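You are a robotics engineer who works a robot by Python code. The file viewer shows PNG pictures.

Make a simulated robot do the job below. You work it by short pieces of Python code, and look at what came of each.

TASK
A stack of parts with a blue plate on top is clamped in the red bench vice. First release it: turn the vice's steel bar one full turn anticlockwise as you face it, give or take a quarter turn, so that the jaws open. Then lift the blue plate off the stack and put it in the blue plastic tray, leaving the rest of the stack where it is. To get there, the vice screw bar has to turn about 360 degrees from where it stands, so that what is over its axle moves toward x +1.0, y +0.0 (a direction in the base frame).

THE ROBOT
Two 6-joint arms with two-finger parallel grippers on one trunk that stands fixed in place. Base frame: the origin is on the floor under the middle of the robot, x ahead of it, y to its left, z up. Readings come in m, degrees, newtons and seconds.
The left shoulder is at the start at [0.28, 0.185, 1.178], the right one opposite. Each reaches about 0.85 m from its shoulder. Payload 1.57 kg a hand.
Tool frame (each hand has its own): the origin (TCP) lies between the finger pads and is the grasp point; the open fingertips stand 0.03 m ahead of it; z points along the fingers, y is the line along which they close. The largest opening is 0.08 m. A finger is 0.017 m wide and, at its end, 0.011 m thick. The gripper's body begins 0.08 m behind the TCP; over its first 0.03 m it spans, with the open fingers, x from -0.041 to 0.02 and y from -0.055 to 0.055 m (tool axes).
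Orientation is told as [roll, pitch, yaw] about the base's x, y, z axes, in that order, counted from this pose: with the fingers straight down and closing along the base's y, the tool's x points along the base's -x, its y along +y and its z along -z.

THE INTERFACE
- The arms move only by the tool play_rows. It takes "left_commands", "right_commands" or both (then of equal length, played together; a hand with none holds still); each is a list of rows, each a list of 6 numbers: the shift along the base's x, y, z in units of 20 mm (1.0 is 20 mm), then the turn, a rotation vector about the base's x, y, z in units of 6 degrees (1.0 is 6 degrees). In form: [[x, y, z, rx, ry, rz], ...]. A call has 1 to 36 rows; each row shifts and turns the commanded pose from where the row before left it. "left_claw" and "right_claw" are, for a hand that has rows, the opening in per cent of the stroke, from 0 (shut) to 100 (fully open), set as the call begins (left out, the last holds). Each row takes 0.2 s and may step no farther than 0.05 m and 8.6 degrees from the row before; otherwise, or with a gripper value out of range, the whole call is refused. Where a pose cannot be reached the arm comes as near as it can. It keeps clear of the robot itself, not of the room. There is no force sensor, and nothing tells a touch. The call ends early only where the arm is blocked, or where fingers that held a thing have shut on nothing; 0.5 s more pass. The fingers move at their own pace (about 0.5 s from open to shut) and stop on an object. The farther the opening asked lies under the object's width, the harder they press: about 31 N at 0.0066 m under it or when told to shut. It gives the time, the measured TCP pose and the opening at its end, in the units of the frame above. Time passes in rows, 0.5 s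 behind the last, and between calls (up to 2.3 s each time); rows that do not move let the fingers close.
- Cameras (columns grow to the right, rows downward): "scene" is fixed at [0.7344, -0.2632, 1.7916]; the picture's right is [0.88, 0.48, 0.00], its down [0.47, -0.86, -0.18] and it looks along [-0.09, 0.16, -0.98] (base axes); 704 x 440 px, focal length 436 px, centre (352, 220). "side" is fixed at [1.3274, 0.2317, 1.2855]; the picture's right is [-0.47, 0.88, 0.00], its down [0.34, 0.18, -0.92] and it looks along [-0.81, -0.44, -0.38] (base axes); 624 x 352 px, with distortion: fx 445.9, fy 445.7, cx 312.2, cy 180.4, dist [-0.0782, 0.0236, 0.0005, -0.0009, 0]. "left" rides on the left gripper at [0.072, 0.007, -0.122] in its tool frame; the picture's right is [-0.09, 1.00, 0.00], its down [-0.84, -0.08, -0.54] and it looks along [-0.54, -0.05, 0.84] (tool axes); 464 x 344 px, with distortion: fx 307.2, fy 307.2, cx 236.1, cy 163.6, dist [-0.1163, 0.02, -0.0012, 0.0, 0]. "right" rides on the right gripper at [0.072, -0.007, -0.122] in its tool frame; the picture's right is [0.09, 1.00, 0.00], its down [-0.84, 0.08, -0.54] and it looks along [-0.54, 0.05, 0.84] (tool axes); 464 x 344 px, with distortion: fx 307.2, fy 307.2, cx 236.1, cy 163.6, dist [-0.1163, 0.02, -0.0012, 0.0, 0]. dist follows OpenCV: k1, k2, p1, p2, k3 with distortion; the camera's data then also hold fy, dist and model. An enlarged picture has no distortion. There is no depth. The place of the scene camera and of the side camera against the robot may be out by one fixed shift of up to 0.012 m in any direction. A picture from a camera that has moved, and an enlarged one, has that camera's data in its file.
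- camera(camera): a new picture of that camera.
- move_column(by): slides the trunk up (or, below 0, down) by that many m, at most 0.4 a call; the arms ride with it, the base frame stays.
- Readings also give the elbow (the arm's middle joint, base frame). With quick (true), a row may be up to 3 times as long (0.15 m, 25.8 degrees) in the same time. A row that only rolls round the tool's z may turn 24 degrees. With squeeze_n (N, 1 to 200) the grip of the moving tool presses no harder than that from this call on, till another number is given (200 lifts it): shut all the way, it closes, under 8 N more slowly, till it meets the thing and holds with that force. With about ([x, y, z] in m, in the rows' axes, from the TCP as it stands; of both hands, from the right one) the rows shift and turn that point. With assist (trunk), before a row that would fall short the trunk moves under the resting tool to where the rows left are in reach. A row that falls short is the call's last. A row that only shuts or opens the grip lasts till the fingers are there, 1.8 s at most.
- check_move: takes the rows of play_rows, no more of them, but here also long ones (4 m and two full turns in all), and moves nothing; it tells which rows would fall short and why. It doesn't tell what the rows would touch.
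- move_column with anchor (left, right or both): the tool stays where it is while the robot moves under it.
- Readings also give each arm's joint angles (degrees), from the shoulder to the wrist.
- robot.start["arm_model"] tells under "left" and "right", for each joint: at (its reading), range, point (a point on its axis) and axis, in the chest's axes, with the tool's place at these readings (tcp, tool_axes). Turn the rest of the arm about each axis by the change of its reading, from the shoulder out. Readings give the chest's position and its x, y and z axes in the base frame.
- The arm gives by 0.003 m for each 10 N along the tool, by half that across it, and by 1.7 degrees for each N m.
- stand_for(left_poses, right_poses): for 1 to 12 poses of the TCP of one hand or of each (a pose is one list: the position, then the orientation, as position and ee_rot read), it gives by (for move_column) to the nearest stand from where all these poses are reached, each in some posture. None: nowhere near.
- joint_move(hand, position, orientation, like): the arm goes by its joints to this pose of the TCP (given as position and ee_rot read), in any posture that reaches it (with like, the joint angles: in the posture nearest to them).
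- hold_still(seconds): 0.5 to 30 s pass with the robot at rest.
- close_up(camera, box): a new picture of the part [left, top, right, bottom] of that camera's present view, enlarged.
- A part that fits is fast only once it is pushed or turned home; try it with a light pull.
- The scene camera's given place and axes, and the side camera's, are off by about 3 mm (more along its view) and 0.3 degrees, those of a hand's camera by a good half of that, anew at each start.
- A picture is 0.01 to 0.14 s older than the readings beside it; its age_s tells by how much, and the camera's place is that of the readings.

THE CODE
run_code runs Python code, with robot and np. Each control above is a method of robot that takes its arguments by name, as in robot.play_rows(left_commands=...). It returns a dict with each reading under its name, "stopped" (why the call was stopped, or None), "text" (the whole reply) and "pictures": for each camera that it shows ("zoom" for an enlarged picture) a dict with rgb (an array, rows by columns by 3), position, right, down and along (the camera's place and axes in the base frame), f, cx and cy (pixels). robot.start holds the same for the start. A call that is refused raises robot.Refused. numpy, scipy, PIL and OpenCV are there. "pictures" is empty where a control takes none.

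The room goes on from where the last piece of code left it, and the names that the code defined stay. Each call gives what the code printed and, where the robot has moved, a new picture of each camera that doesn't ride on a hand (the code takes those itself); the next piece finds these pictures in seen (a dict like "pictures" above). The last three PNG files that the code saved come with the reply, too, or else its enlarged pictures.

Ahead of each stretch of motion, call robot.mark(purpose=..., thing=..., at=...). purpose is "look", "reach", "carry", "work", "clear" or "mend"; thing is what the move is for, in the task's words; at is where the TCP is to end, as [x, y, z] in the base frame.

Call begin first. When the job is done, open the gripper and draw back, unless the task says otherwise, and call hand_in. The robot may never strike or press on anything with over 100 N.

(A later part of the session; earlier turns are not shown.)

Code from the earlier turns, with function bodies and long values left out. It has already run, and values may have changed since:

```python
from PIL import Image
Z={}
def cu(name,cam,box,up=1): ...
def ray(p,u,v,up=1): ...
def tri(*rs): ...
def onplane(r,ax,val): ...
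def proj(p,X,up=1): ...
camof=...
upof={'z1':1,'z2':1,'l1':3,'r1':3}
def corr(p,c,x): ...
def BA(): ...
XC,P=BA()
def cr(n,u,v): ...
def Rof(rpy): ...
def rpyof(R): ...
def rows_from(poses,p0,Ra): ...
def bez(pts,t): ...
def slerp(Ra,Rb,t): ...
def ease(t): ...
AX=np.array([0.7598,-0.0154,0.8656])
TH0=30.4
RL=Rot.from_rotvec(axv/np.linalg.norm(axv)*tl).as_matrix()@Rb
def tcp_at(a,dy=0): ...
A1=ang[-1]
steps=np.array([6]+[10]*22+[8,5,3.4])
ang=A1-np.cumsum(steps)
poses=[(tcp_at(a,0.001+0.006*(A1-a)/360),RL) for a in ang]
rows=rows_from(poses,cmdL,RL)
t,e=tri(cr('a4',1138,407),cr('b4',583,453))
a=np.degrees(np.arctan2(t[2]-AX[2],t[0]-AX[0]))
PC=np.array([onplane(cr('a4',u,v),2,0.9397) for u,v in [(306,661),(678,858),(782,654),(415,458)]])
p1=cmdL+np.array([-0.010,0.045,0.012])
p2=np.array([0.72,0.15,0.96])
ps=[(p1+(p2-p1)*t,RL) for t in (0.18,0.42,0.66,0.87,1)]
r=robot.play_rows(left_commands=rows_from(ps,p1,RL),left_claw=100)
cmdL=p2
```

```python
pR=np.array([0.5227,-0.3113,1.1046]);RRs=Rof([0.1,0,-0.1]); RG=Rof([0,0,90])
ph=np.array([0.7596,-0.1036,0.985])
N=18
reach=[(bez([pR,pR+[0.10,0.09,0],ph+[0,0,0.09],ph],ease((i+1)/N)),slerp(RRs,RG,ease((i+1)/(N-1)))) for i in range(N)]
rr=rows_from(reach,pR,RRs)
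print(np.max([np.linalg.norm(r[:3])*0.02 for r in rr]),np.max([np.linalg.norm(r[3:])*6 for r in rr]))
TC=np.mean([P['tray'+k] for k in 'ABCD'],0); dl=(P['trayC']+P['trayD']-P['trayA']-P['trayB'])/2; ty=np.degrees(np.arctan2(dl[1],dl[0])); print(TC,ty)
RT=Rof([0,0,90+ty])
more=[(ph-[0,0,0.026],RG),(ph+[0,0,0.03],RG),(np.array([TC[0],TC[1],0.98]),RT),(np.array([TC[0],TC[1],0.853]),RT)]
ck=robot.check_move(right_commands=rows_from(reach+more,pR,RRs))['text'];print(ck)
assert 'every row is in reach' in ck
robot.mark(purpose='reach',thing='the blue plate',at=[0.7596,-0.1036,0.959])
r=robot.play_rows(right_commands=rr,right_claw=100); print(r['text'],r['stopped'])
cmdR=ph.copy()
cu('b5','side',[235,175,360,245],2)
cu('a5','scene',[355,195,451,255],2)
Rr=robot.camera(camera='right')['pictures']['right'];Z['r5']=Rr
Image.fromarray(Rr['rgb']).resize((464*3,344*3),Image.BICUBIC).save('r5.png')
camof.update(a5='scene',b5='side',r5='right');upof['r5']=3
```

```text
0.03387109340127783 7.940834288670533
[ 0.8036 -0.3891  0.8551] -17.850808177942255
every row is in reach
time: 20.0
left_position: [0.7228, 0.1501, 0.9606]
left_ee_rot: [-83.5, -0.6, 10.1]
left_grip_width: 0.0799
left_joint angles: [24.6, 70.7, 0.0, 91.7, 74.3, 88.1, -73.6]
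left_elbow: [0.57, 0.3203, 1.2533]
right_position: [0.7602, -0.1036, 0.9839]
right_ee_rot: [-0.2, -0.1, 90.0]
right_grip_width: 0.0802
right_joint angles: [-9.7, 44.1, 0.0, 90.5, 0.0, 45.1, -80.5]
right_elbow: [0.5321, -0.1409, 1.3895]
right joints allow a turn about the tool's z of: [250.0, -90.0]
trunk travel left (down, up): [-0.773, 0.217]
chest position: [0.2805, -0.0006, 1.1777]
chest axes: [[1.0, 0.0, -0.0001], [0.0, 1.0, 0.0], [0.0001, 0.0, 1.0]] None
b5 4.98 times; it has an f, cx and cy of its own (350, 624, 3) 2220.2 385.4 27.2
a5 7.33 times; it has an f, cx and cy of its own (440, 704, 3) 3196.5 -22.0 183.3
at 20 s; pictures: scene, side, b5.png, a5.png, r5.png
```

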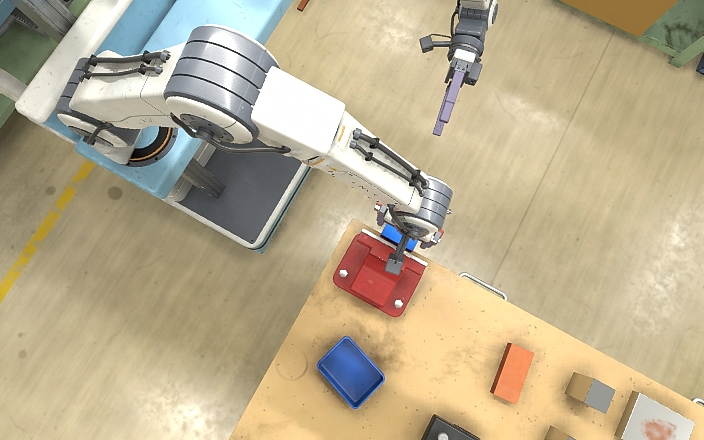

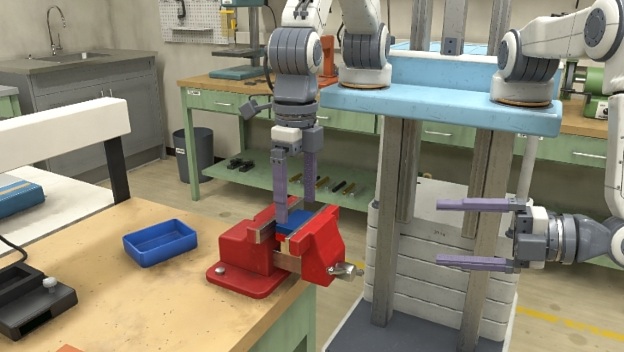

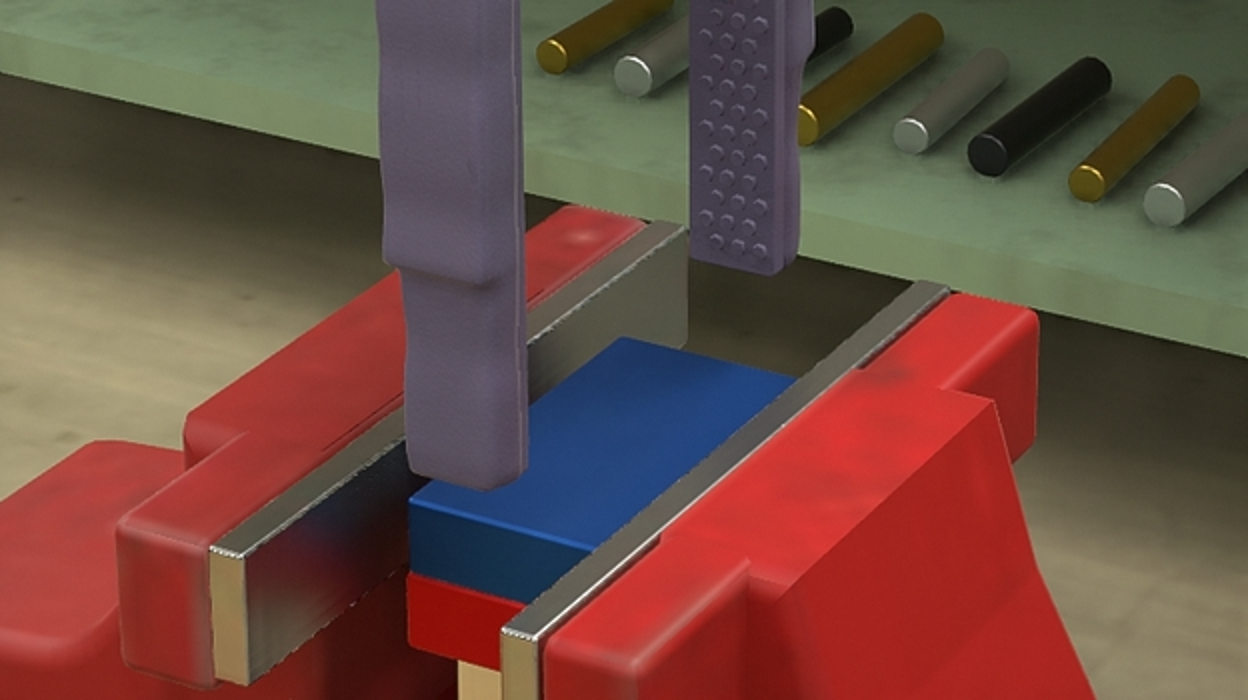

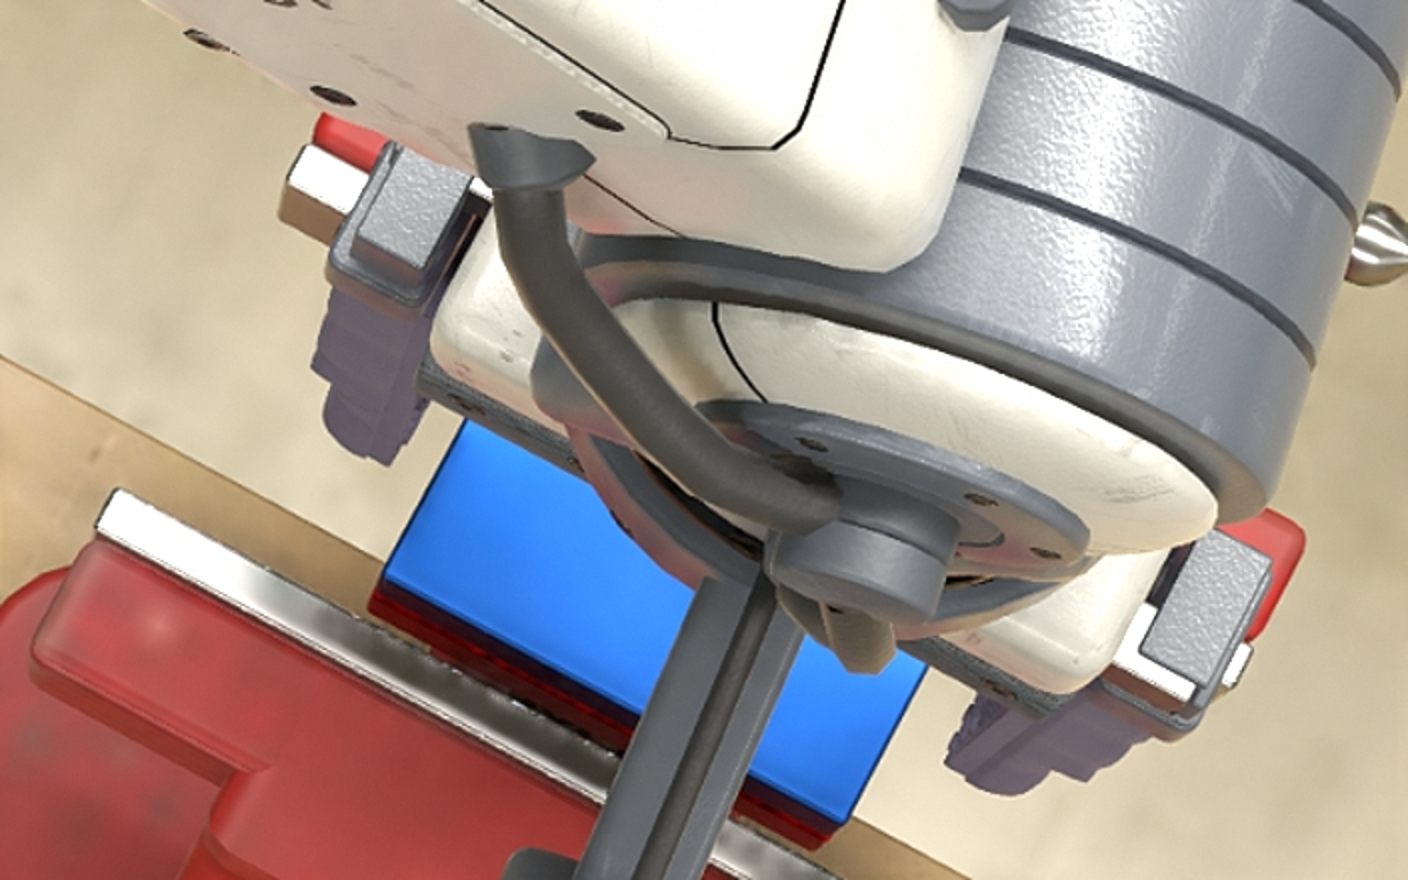

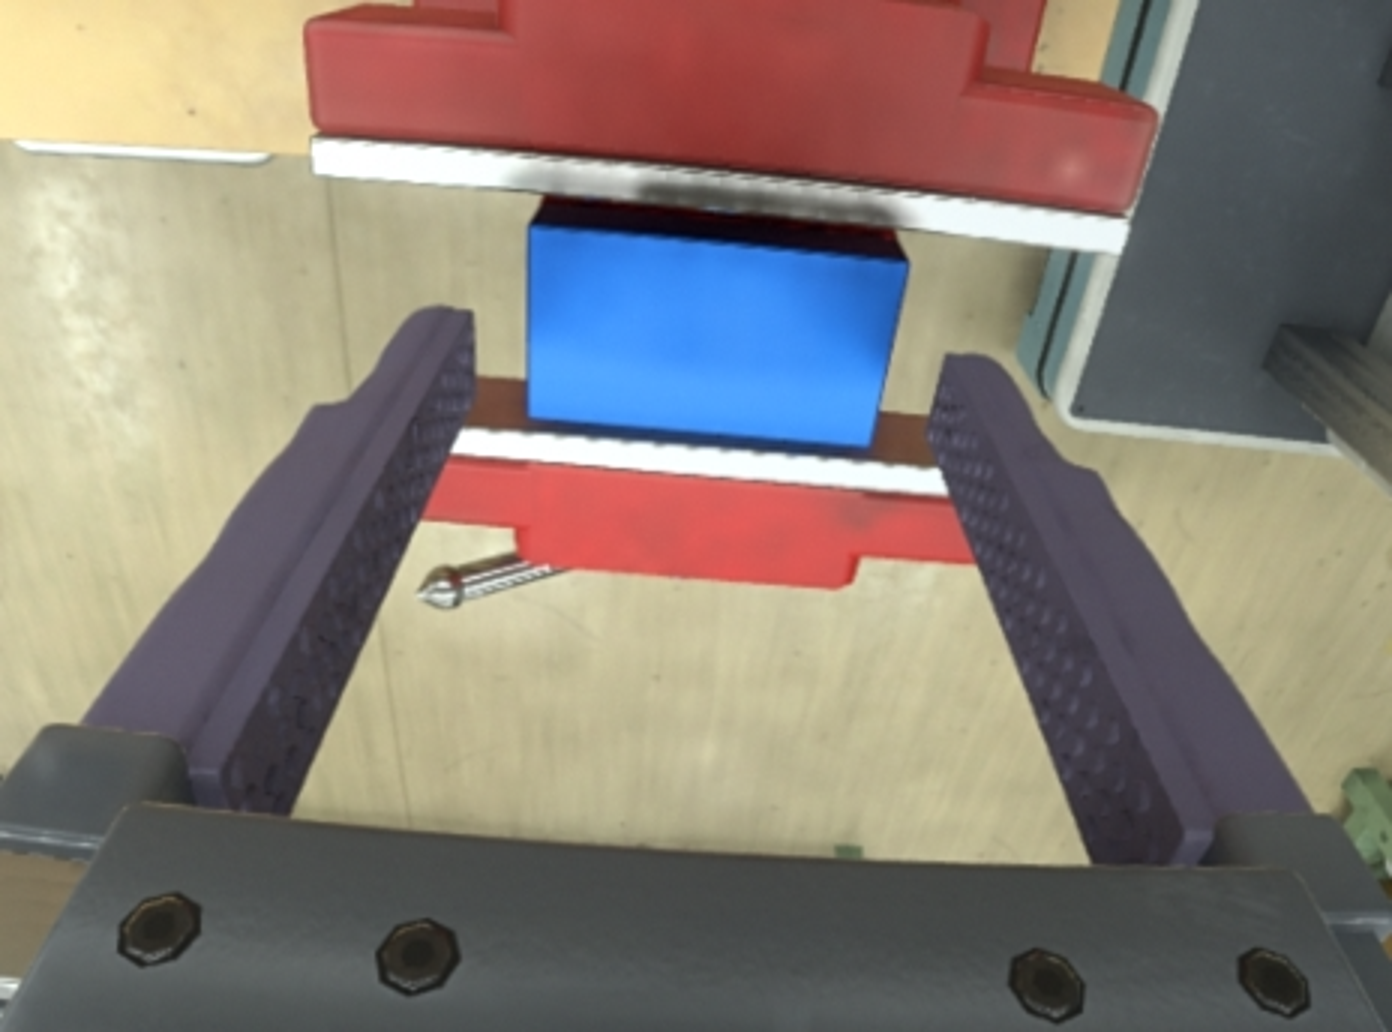

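```python
print('-x finger inner -y corner',tri(cr('a5',388,466),cr('b5',690,259)))
print('-x finger inner +y corner',onplane(cr('b5',776,277),0,0.7202))
print('+x finger inner +y corner',onplane(cr('b5',529,470),0,0.8003))
print('+x finger inner -y corner',onplane(cr('a5',945,763),2,0.954))
print('tips by hand cam',onplane(cr('r5',471,310),2,0.954),onplane(cr('r5',947,353),2,0.954))
Q=np.array([onplane(cr('r5',u,v),2,0.9397) for u,v in [(530,224),(908,262),(870,447),(529,416)]]);print(Q,Q.mean(0))
print([onplane(cr('b5',409,v),0,0.7945) for v in (498,572,646)])
print('table by edge',P['tabc'])
cu('s2','side',[105,200,245,290],2);camof['s2']='side'
# table height from specks seen in both fixed cameras
for (u,v) in [(899,263),(186,355),(171,179),(880,106),(847,137),(1124,630),(956,716),(1225,768)]:
    print((u,v),[proj(corr(Z['s1'],'side',XC),onplane(cr('h',u,v),2,z),2).round() for z in (0.817,0.821)])
```

```text
-x finger inner -y corner (array([ 0.719 , -0.1125,  0.9546]), [0.0002, 0.0002])
-x finger inner +y corner [ 0.7202 -0.0951  0.9555]
+x finger inner +y corner [ 0.8003 -0.0964  0.955 ]
+x finger inner -y corner [ 0.8011 -0.1119  0.954 ]
tips by hand cam [ 0.8019 -0.1113  0.954 ] [ 0.7179 -0.1113  0.954 ]
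[[ 0.794  -0.1229  0.9397]
 [ 0.7247 -0.1225  0.9397]
 [ 0.7245 -0.083   0.9397]
 [ 0.7944 -0.0834  0.9397]] [ 0.7594 -0.103   0.9397]
[array([ 0.7945, -0.1229,  0.9405]), array([ 0.7945, -0.1234,  0.9267]), array([ 0.7945, -0.1239,  0.9127])]
table by edge [ 0.65   -0.1011  0.8173]
s2 3.80 times; it has an f, cx and cy of its own (350, 624, 3) 1694.0 840.9 -74.5
(899, 263) [array([611., 486.]), array([611., 472.])]
(186, 355) [array([700., 175.]), array([699., 164.])]
(171, 179) [array([837., 168.]), array([836., 156.])]
(880, 106) [array([757., 477.]), array([757., 463.])]
(847, 137) [array([736., 460.]), array([736., 446.])]
(1124, 630) [array([205., 608.]), array([206., 592.])]
(956, 716) [array([191., 515.]), array([192., 501.])]
(1225, 768) [array([ 36., 666.]), array([ 38., 650.])]
at 20 s; pictures: s2.png
```

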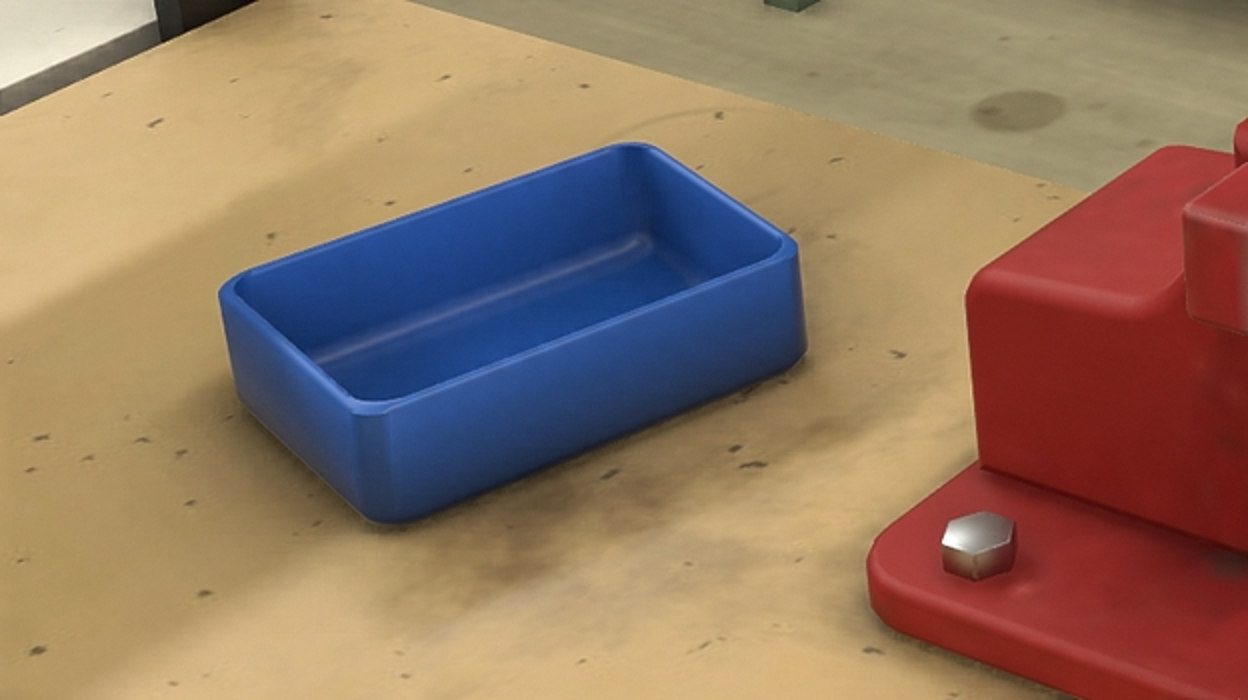

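```python
pg=cmdR+np.array([-0.0004,0.0003,-0.025])
ps=[(cmdR+(pg-cmdR)*t,RG) for t in (0.25,0.6,0.87,1)]
robot.mark(purpose='reach',thing='the blue plate',at=[float(v) for v in pg])
r=robot.play_rows(right_commands=rows_from(ps,cmdR,RG)); print(r['right_position'],r['right_ee_rot'],r['stopped']); cmdR=pg
assert r['stopped'] is None and 0.9573<r['right_position'][2]<0.9615
r=robot.play_rows(right_commands=[[0]*6],right_claw=0); print(r['text'])
cu('b6','side',[245,195,345,251],2)
Rr=robot.camera(camera='right')['pictures']['right'];Z['r6']=Rr
Image.fromarray(Rr['rgb']).resize((464*2,344*2),Image.BICUBIC).save('r6.png')
```

```text
[0.7605, -0.1021, 0.9596] [-0.1, -0.1, 90.0] None
time: 22.2
left_position: [0.7227, 0.1501, 0.9606]
left_ee_rot: [-83.5, -0.6, 10.1]
left_grip_width: 0.0799
left_joint angles: [24.6, 70.7, 0.0, 91.7, 74.3, 88.1, -73.6]
left_elbow: [0.57, 0.3203, 1.2533]
right_position: [0.7604, -0.1022, 0.9595]
right_ee_rot: [-0.1, 0.0, 90.0]
right_grip_width: 0.069
right_joint angles: [-9.7, 47.0, 0.0, 90.5, 0.0, 42.4, -80.4]
right_elbow: [0.5406, -0.1433, 1.3767]
right joints allow a turn about the tool's z of: [250.0, -90.0]
trunk travel left (down, up): [-0.773, 0.217]
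chest position: [0.2804, -0.0007, 1.1777]
chest axes: [[1.0, 0.0, -0.0001], [0.0, 1.0, 0.0], [0.0001, 0.0, 1.0]]
b6 6.22 times; it has an f, cx and cy of its own (350, 624, 3) 2774.3 419.3 -90.8
at 22 s; pictures: scene, side, b6.png, r6.png
```

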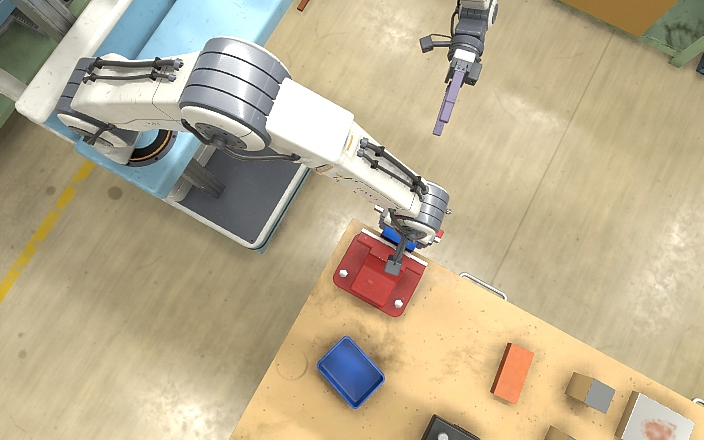

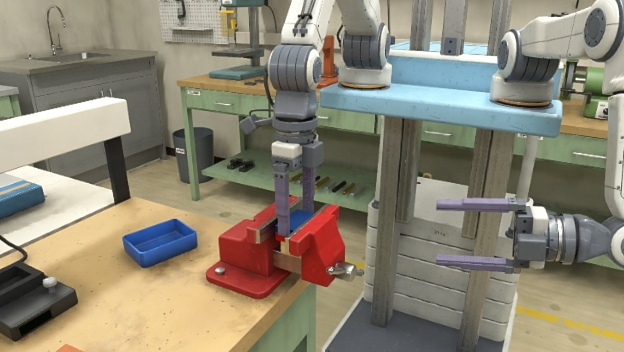

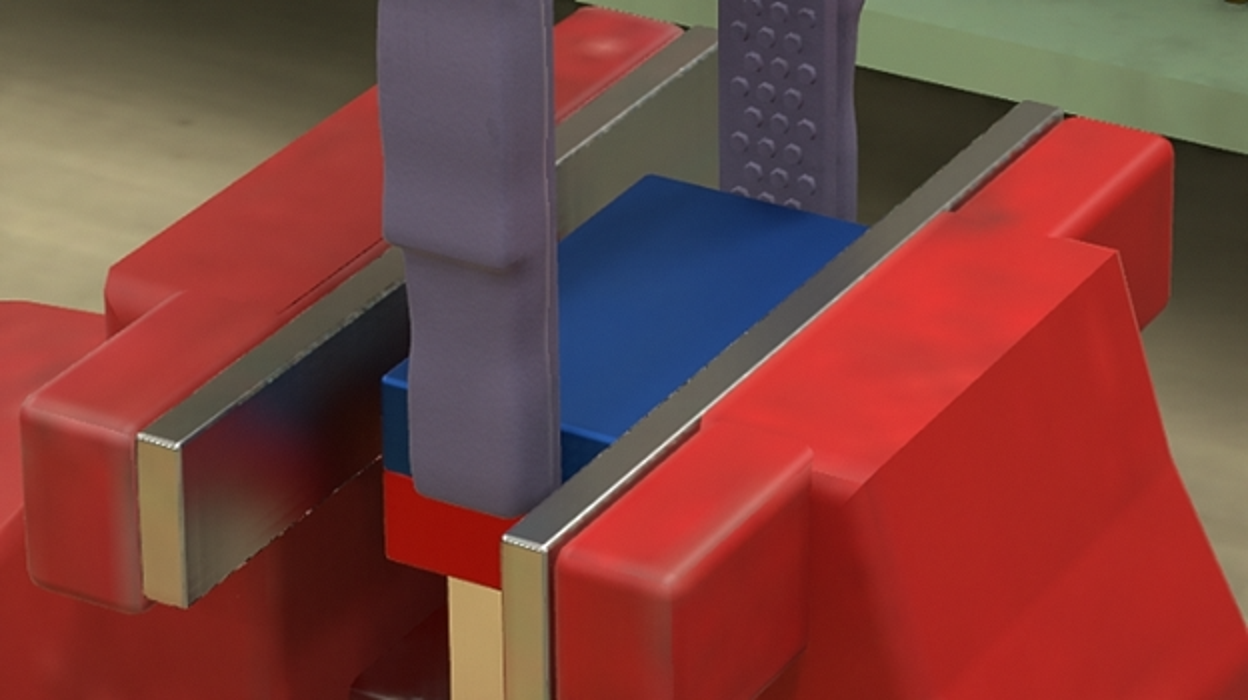

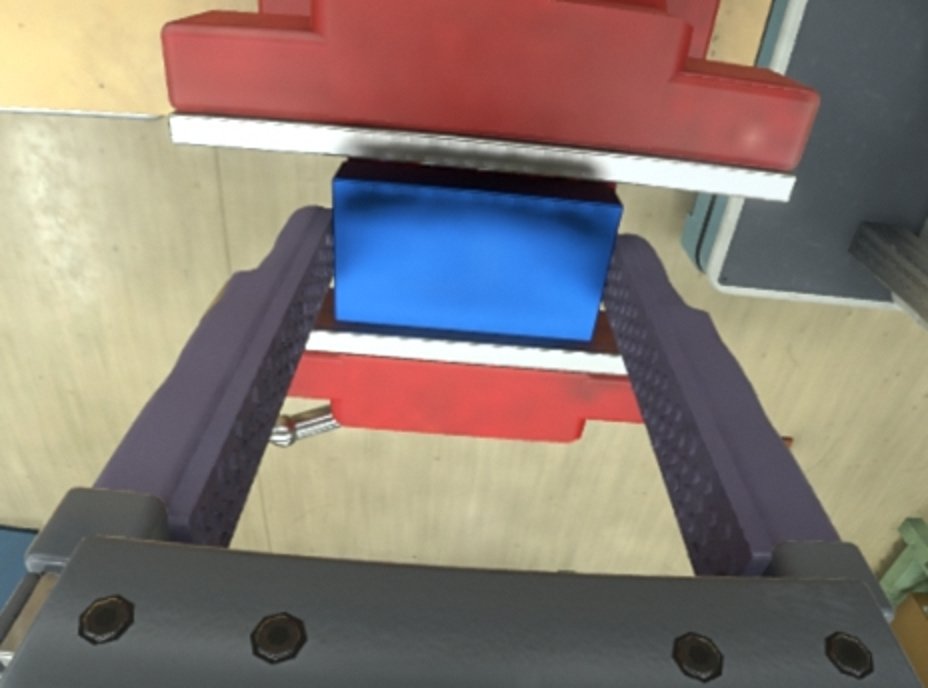

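```python
lift=[(pg+np.array([0,dy,dz]),RG) for dy,dz in [(-0.0003,0.003),(-0.0012,0.008),(-0.002,0.015),(-0.002,0.024),(-0.002,0.035)]]
a0=lift[-1][0]; pt=np.array([TC[0]-0.0005,TC[1],0.902])
ctrl=[a0,a0+[0,-0.003,0.055],np.array([pt[0],pt[1],1.05]),pt]
tt=np.linspace(0,1,400); cv=np.array([bez(ctrl,t) for t in tt]); s=np.r_[0,np.cumsum(np.linalg.norm(np.diff(cv,axis=0),axis=1))]
w=np.array([13,17,21,25,28,30,30,30,30,30,28,25,21,17,13,9,5.]); fr=np.cumsum(w)/w.sum()
arc=[(bez(ctrl,np.interp(f*s[-1],s,tt)),slerp(RG,RT,ease(f/0.92))) for f in fr]
print(s[-1]); print(np.array([p for p,_ in arc]))
rows=rows_from(lift+arc,pg,RG)
ck=robot.check_move(right_commands=rows)['text'];print(ck); assert 'every row is in reach' in ck
robot.mark(purpose='carry',thing='the blue plate',at=[float(pt[0]),float(pt[1]),0.858])
r=robot.play_rows(right_commands=rows); print(r['text'],r['stopped']); cmdR=pt.copy()
cu('s7','side',[95,185,245,280],2)
cu('h7','scene',[300,325,400,420],2)
Rr=robot.camera(camera='right')['pictures']['right'];Z['r7']=Rr
Image.fromarray(Rr['rgb']).resize((464*3,344*3),Image.BICUBIC).save('r7.png')
camof.update(h7='scene',s7='side',r7='right');upof['r7']=3
```

```text
0.36285808687282195
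[[ 0.7599 -0.1104  1.0063]
 [ 0.7619 -0.1237  1.0158]
 [ 0.7648 -0.1428  1.0226]
 [ 0.7685 -0.1665  1.027 ]
 [ 0.7726 -0.1934  1.0287]
 [ 0.7771 -0.2223  1.0278]
 [ 0.7816 -0.251   1.0242]
 [ 0.786  -0.2792  1.0178]
 [ 0.7902 -0.3065  1.0084]
 [ 0.7943 -0.3324  0.9954]
 [ 0.7977 -0.3542  0.9793]
 [ 0.8002 -0.3704  0.9614]
 [ 0.8018 -0.3806  0.9437]
 [ 0.8026 -0.386   0.9281]
 [ 0.803  -0.3883  0.9156]
 [ 0.8031 -0.389   0.9069]
 [ 0.8031 -0.3891  0.902 ]]
every row is in reach
time: 27.0
left_position: [0.7228, 0.1501, 0.9606]
left_ee_rot: [-83.5, -0.6, 10.1]
left_grip_width: 0.0799
left_joint angles: [24.6, 70.7, 0.0, 91.7, 74.3, 88.1, -73.6]
left_elbow: [0.57, 0.3203, 1.2533]
right_position: [0.8044, -0.3885, 0.902]
right_ee_rot: [-0.2, 0.1, 72.3]
right_grip_width: 0.069
right_joint angles: [21.1, 65.2, 0.0, 63.8, -0.1, 50.8, -93.3]
right_elbow: [0.574, -0.2991, 1.2815]
right joints allow a turn about the tool's z of: [260.0, -80.0]
trunk travel left (down, up): [-0.773, 0.217]
chest position: [0.2805, -0.0007, 1.1777]
chest axes: [[1.0, 0.0, -0.0001], [0.0, 1.0, 0.0], [0.0001, 0.0, 1.0]] None
s7 3.61 times; it has an f, cx and cy of its own (350, 624, 3) 1609.7 833.3 -16.6
h7 4.63 times; it has an f, cx and cy of its own (440, 704, 3) 2018.8 361.3 -486.3
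at 27 s; pictures: scene, side, s7.png, h7.png, r7.png
```

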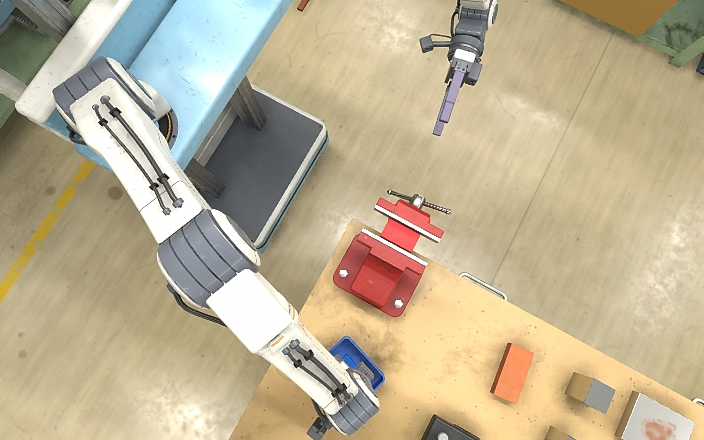

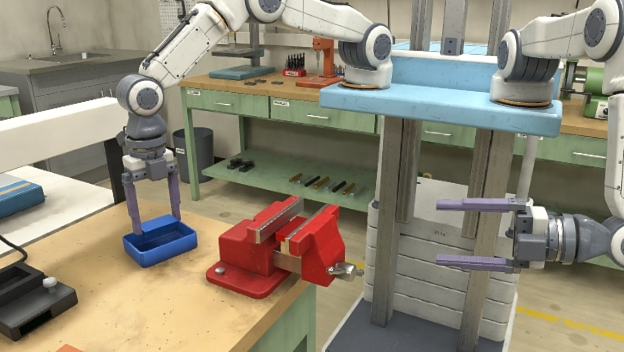

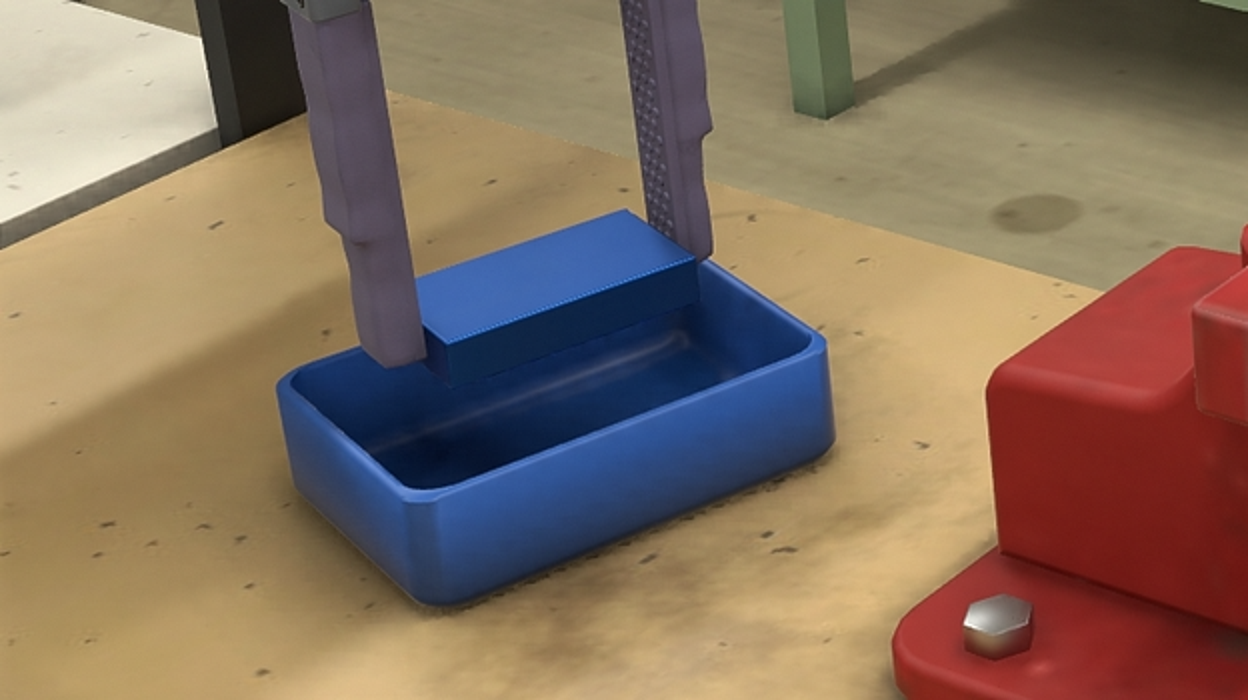

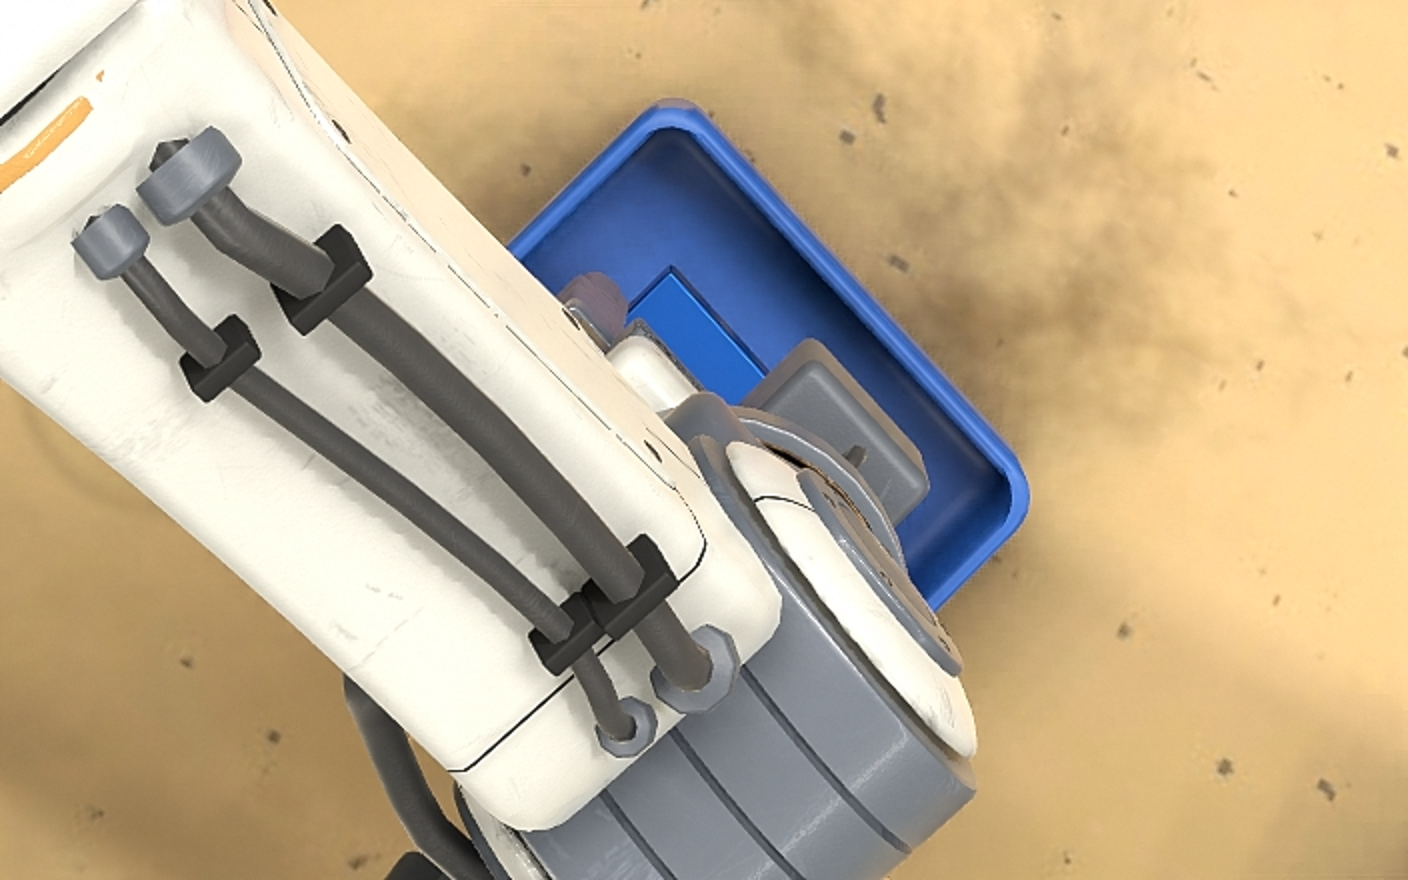

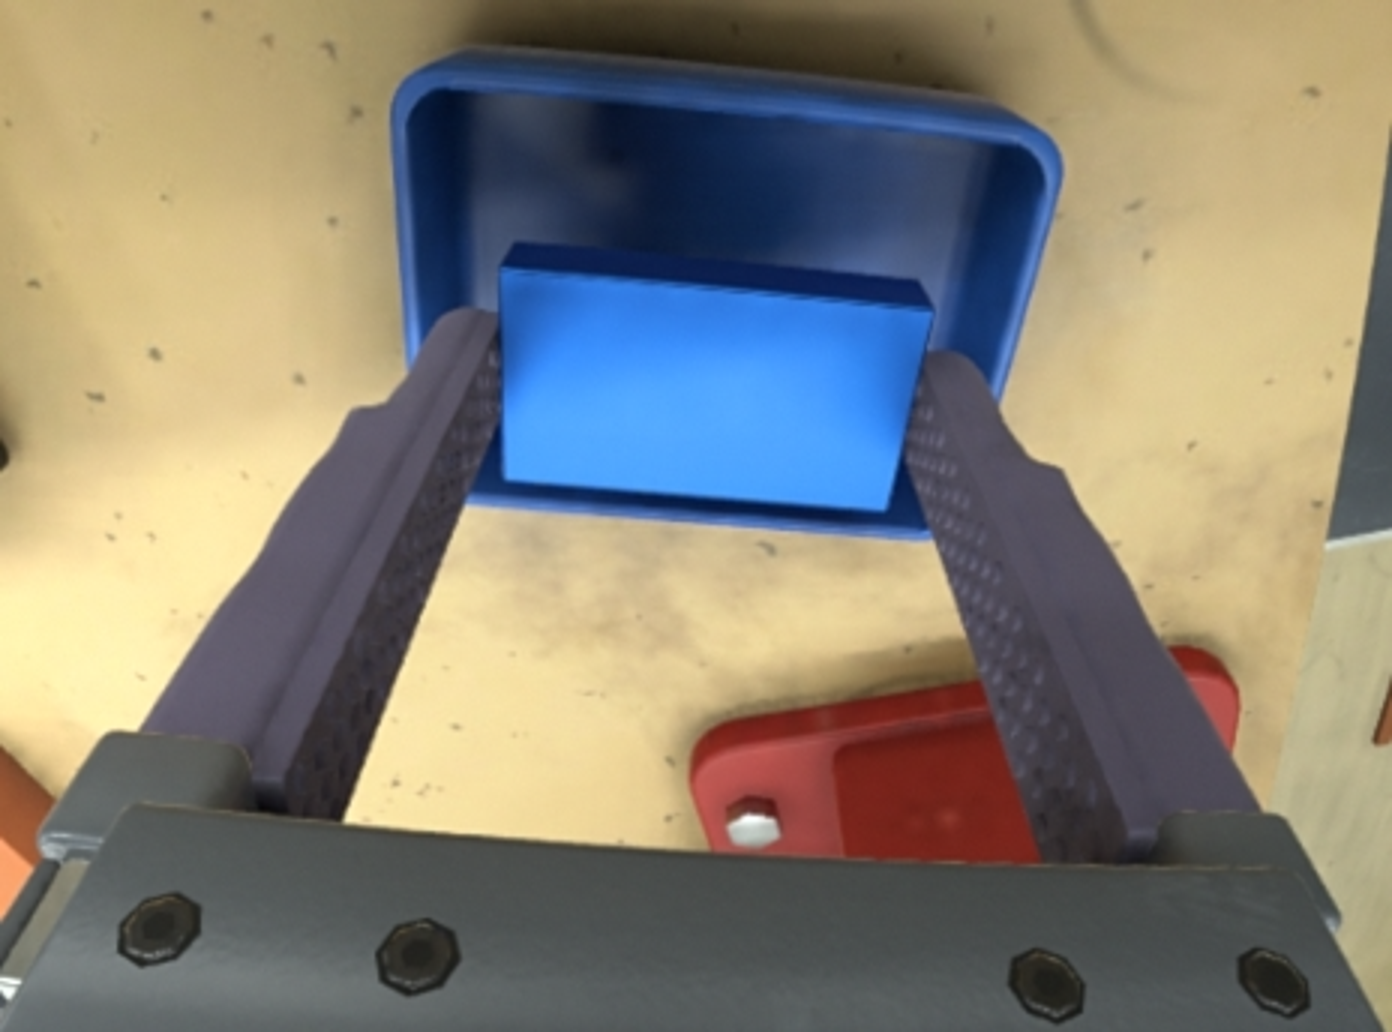

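```python
pn=np.array(r['right_position']); e1=np.array([np.cos(np.radians(ty)),np.sin(np.radians(ty)),0]); e2=np.cross([0,0,1],e1)
def loc(X): return np.array([(X-pn)@e1,(X-pn)@e2,X[2]])
for n,u,v in [('r7',409,200),('r7',415,310),('r7',1030,250),('r7',998,370),('r7',700,107),('h',540,244),('h',893,640),('h',850,303),('h',570,578)]:
    print(n,u,v,loc(onplane(cr(n,u,v),2,0.855)))
print('specks',tri(cr('r7',155,353),cr('h',1124,630),cr('s1',205,594)),tri(cr('r7',767,549),cr('h',899,263),cr('s1',610,474)),tri(cr('r7',356,112),cr('h',857,769)))
print('floor corner',tri(cr('h',440,372),cr('s1',640,243)))
print('plate top corner',tri(cr('r7',886,510),cr('s7',696,258)),tri(cr('r7',504,479),cr('s7',447,344)))
```

```text
r7 409 200 [ 0.0569 -0.0232  0.855 ]
r7 415 310 [ 0.0572 -0.0017  0.855 ]
r7 1030 250 [-0.0584 -0.0247  0.855 ]
r7 998 370 [-0.0585  0.0002  0.855 ]
r7 700 107 [ 0.0054 -0.0437  0.855 ]
h 540 244 [-0.0566 -0.0003  0.855 ]
h 893 640 [ 0.057  -0.0011  0.855 ]
h 850 303 [-0.0004  0.0409  0.855 ]
h 570 578 [-0.0007 -0.0434  0.855 ]
specks (array([ 0.9157, -0.3914,  0.8273]), [0.0224, 0.0113, 0.0115]) (array([ 0.819 , -0.3324,  0.8303]), [0.0187, 0.0082, 0.0123]) (array([ 0.8698, -0.4415,  0.8172]), [0.0006, 0.0006])
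floor corner (array([ 0.7438, -0.4092,  0.8271]), [0.0011, 0.0011])
plate top corner (array([ 0.777 , -0.3601,  0.8812]), [0.0001, 0.0001]) (array([ 0.8432, -0.3815,  0.8815]), [0.0003, 0.0003])
at 27 s; pictures: none, as the robot has not moved
```

```python
pd=cmdR+np.array([-0.0004,-0.0002,-0.0442])
ps=[(cmdR+(pd-cmdR)*t,RT) for t in (0.14,0.36,0.58,0.76,0.89,0.96,1)]
robot.mark(purpose='carry',thing='the blue plate',at=[float(v) for v in pd])
r=robot.play_rows(right_commands=rows_from(ps,cmdR,RT)); print(r['right_position'],r['right_ee_rot'],r['right_grip_width'],r['stopped'],pd); cmdR=pd
cu('s8','side',[95,185,245,280],2)
Rr=robot.camera(camera='right')['pictures']['right'];Z['r8']=Rr
Image.fromarray(Rr['rgb']).resize((464*3,344*3),Image.BICUBIC).save('r8.png')
camof.update(s8='side',r8='right');upof['r8']=3
```

```text
[0.8052, -0.3897, 0.858] [-0.1, 0.1, 72.3] 0.069 None [ 0.8027 -0.3893  0.8578]
s8 3.61 times; it has an f, cx and cy of its own (350, 624, 3) 1609.7 833.3 -16.6
at 29 s; pictures: scene, side, s8.png, r8.png
```

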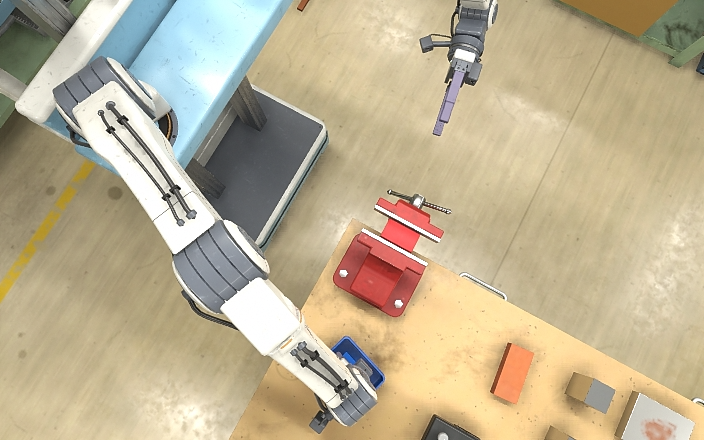

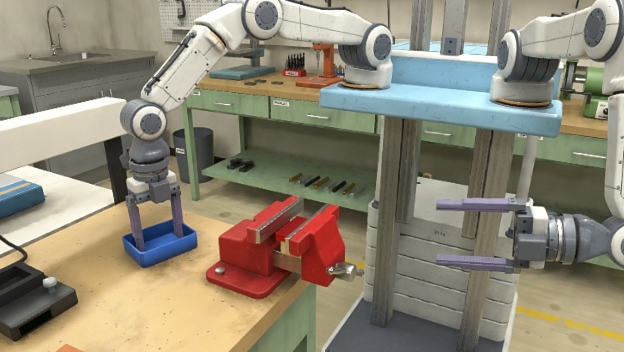

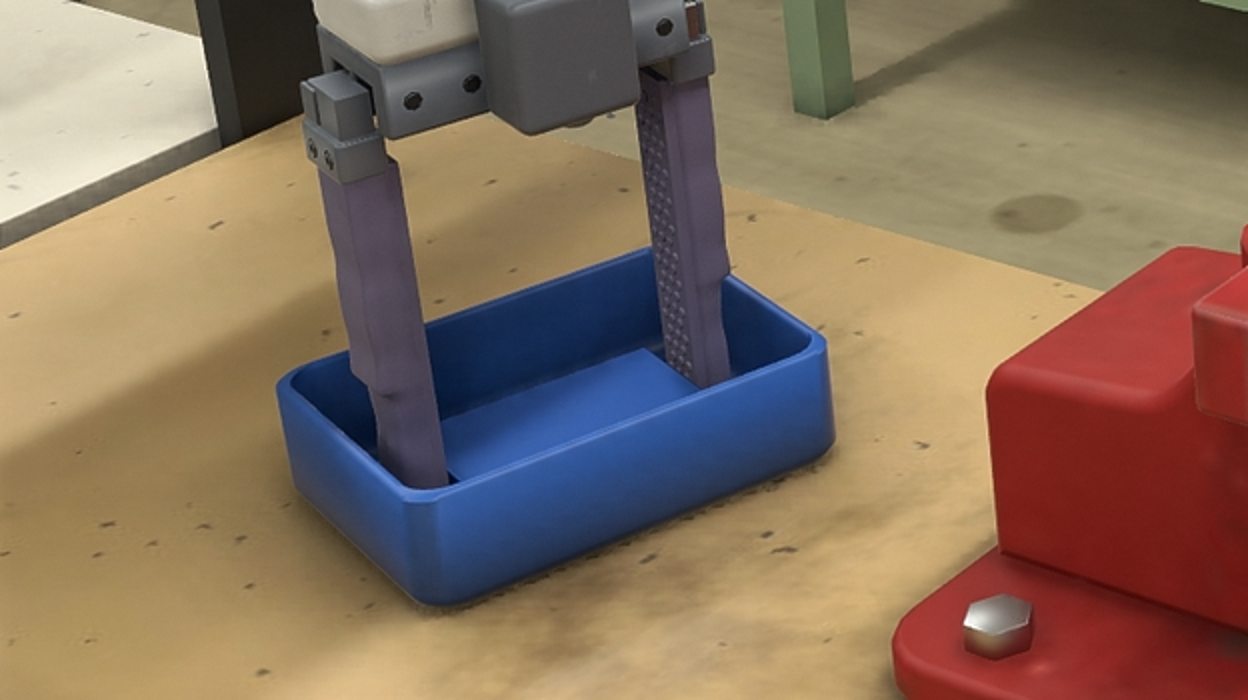

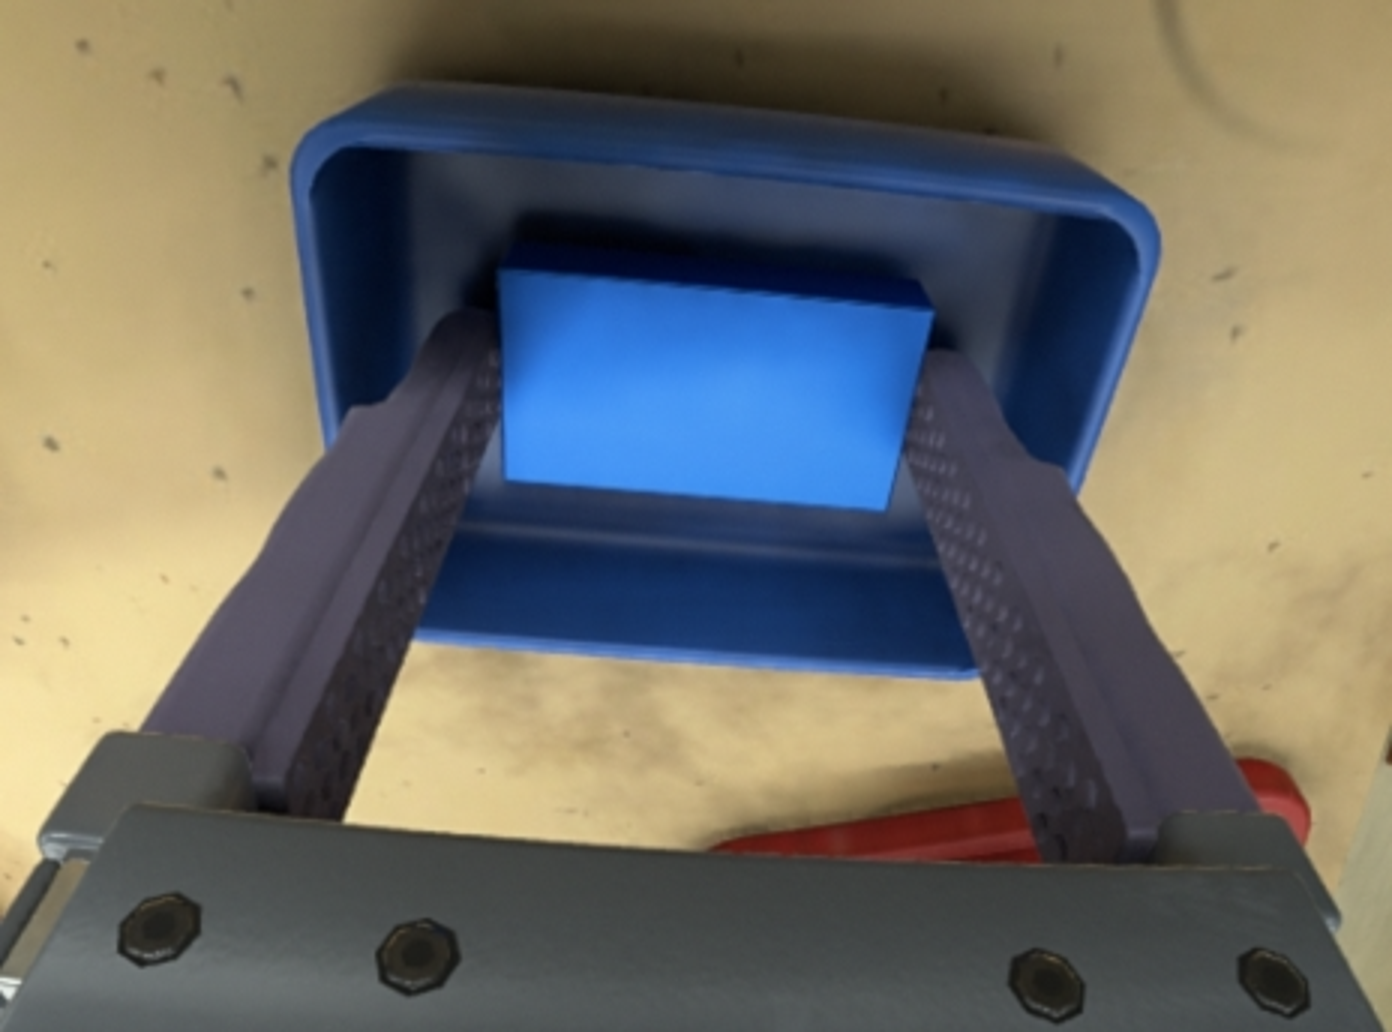

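```python
s1=tri(cr('r8',50,443),cr('h',1225,768),cr('s1',38,651),cr('r7',155,353)); s2=tri(cr('r8',219,473),cr('h',1124,630),cr('s1',205,594),cr('r7',299,379))
top=tri(cr('r8',933,310),cr('s8',643,349)); print(s1,s2,top)
gap=top[0][2]-0.0137-(s1[0][2]+s2[0][2])/2; print('plate underside over table',gap)
assert gap<0.007
pend=np.array([0.70,-0.385,1.02])
robot.mark(purpose='clear',thing='the blue plate',at=[float(v) for v in pend])
up=[(cmdR,RT),(cmdR,RT)]+[(cmdR+[0,0,dz],RT) for dz in (0.005,0.015,0.03,0.048)]
a0=up[-1][0]
up+=[(bez([a0,a0+[0,0,0.07],pend],t),RT) for t in (0.16,0.34,0.52,0.69,0.84,0.95,1)]
r=robot.play_rows(right_commands=rows_from(up,cmdR,RT),right_claw=98); print(r['text'],r['stopped']); cmdR=pend
cu('s9','side',[95,185,385,320],2)
cu('a9','scene',[355,178,475,253],2)
cu('h9','scene',[300,325,400,420],2)
camof.update(s9='side',a9='scene',h9='scene')
```

```text
(array([ 0.9415, -0.4011,  0.8206]), [0.0005, 0.0007, 0.0007, 0.001]) (array([ 0.908 , -0.386 ,  0.8204]), [0.0003, 0.0007, 0.0004, 0.0009]) (array([ 0.7644, -0.3977,  0.8377]), [0.0009, 0.0009])
plate underside over table 0.0034740930872017017
time: 31.9
left_position: [0.7227, 0.1501, 0.9606]
left_ee_rot: [-83.5, -0.6, 10.1]
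left_grip_width: 0.0799
left_joint angles: [24.6, 70.7, 0.0, 91.7, 74.3, 88.2, -73.6]
left_elbow: [0.57, 0.3203, 1.2533]
right_position: [0.7011, -0.3848, 1.0202]
right_ee_rot: [-0.2, 0.1, 72.3]
right_grip_width: 0.0783
right_joint angles: [25.3, 37.5, 0.0, 95.4, -0.1, 46.9, -97.4]
right_elbow: [0.4851, -0.2826, 1.4151]
right joints allow a turn about the tool's z of: [270.0, -70.0]
trunk travel left (down, up): [-0.773, 0.217]
chest position: [0.2804, -0.0007, 1.1777]
chest axes: [[1.0, 0.0, -0.0001], [0.0, 1.0, 0.0], [0.0001, 0.0, 1.0]] None
s9 2.11 times; it has an f, cx and cy of its own (350, 624, 3) 940.7 468.8 19.4
a9 5.87 times; it has an f, cx and cy of its own (440, 704, 3) 2557.2 -17.6 246.4
h9 4.63 times; it has an f, cx and cy of its own (440, 704, 3) 2018.8 361.3 -486.3
at 32 s; pictures: scene, side, s9.png, a9.png, h9.png
```

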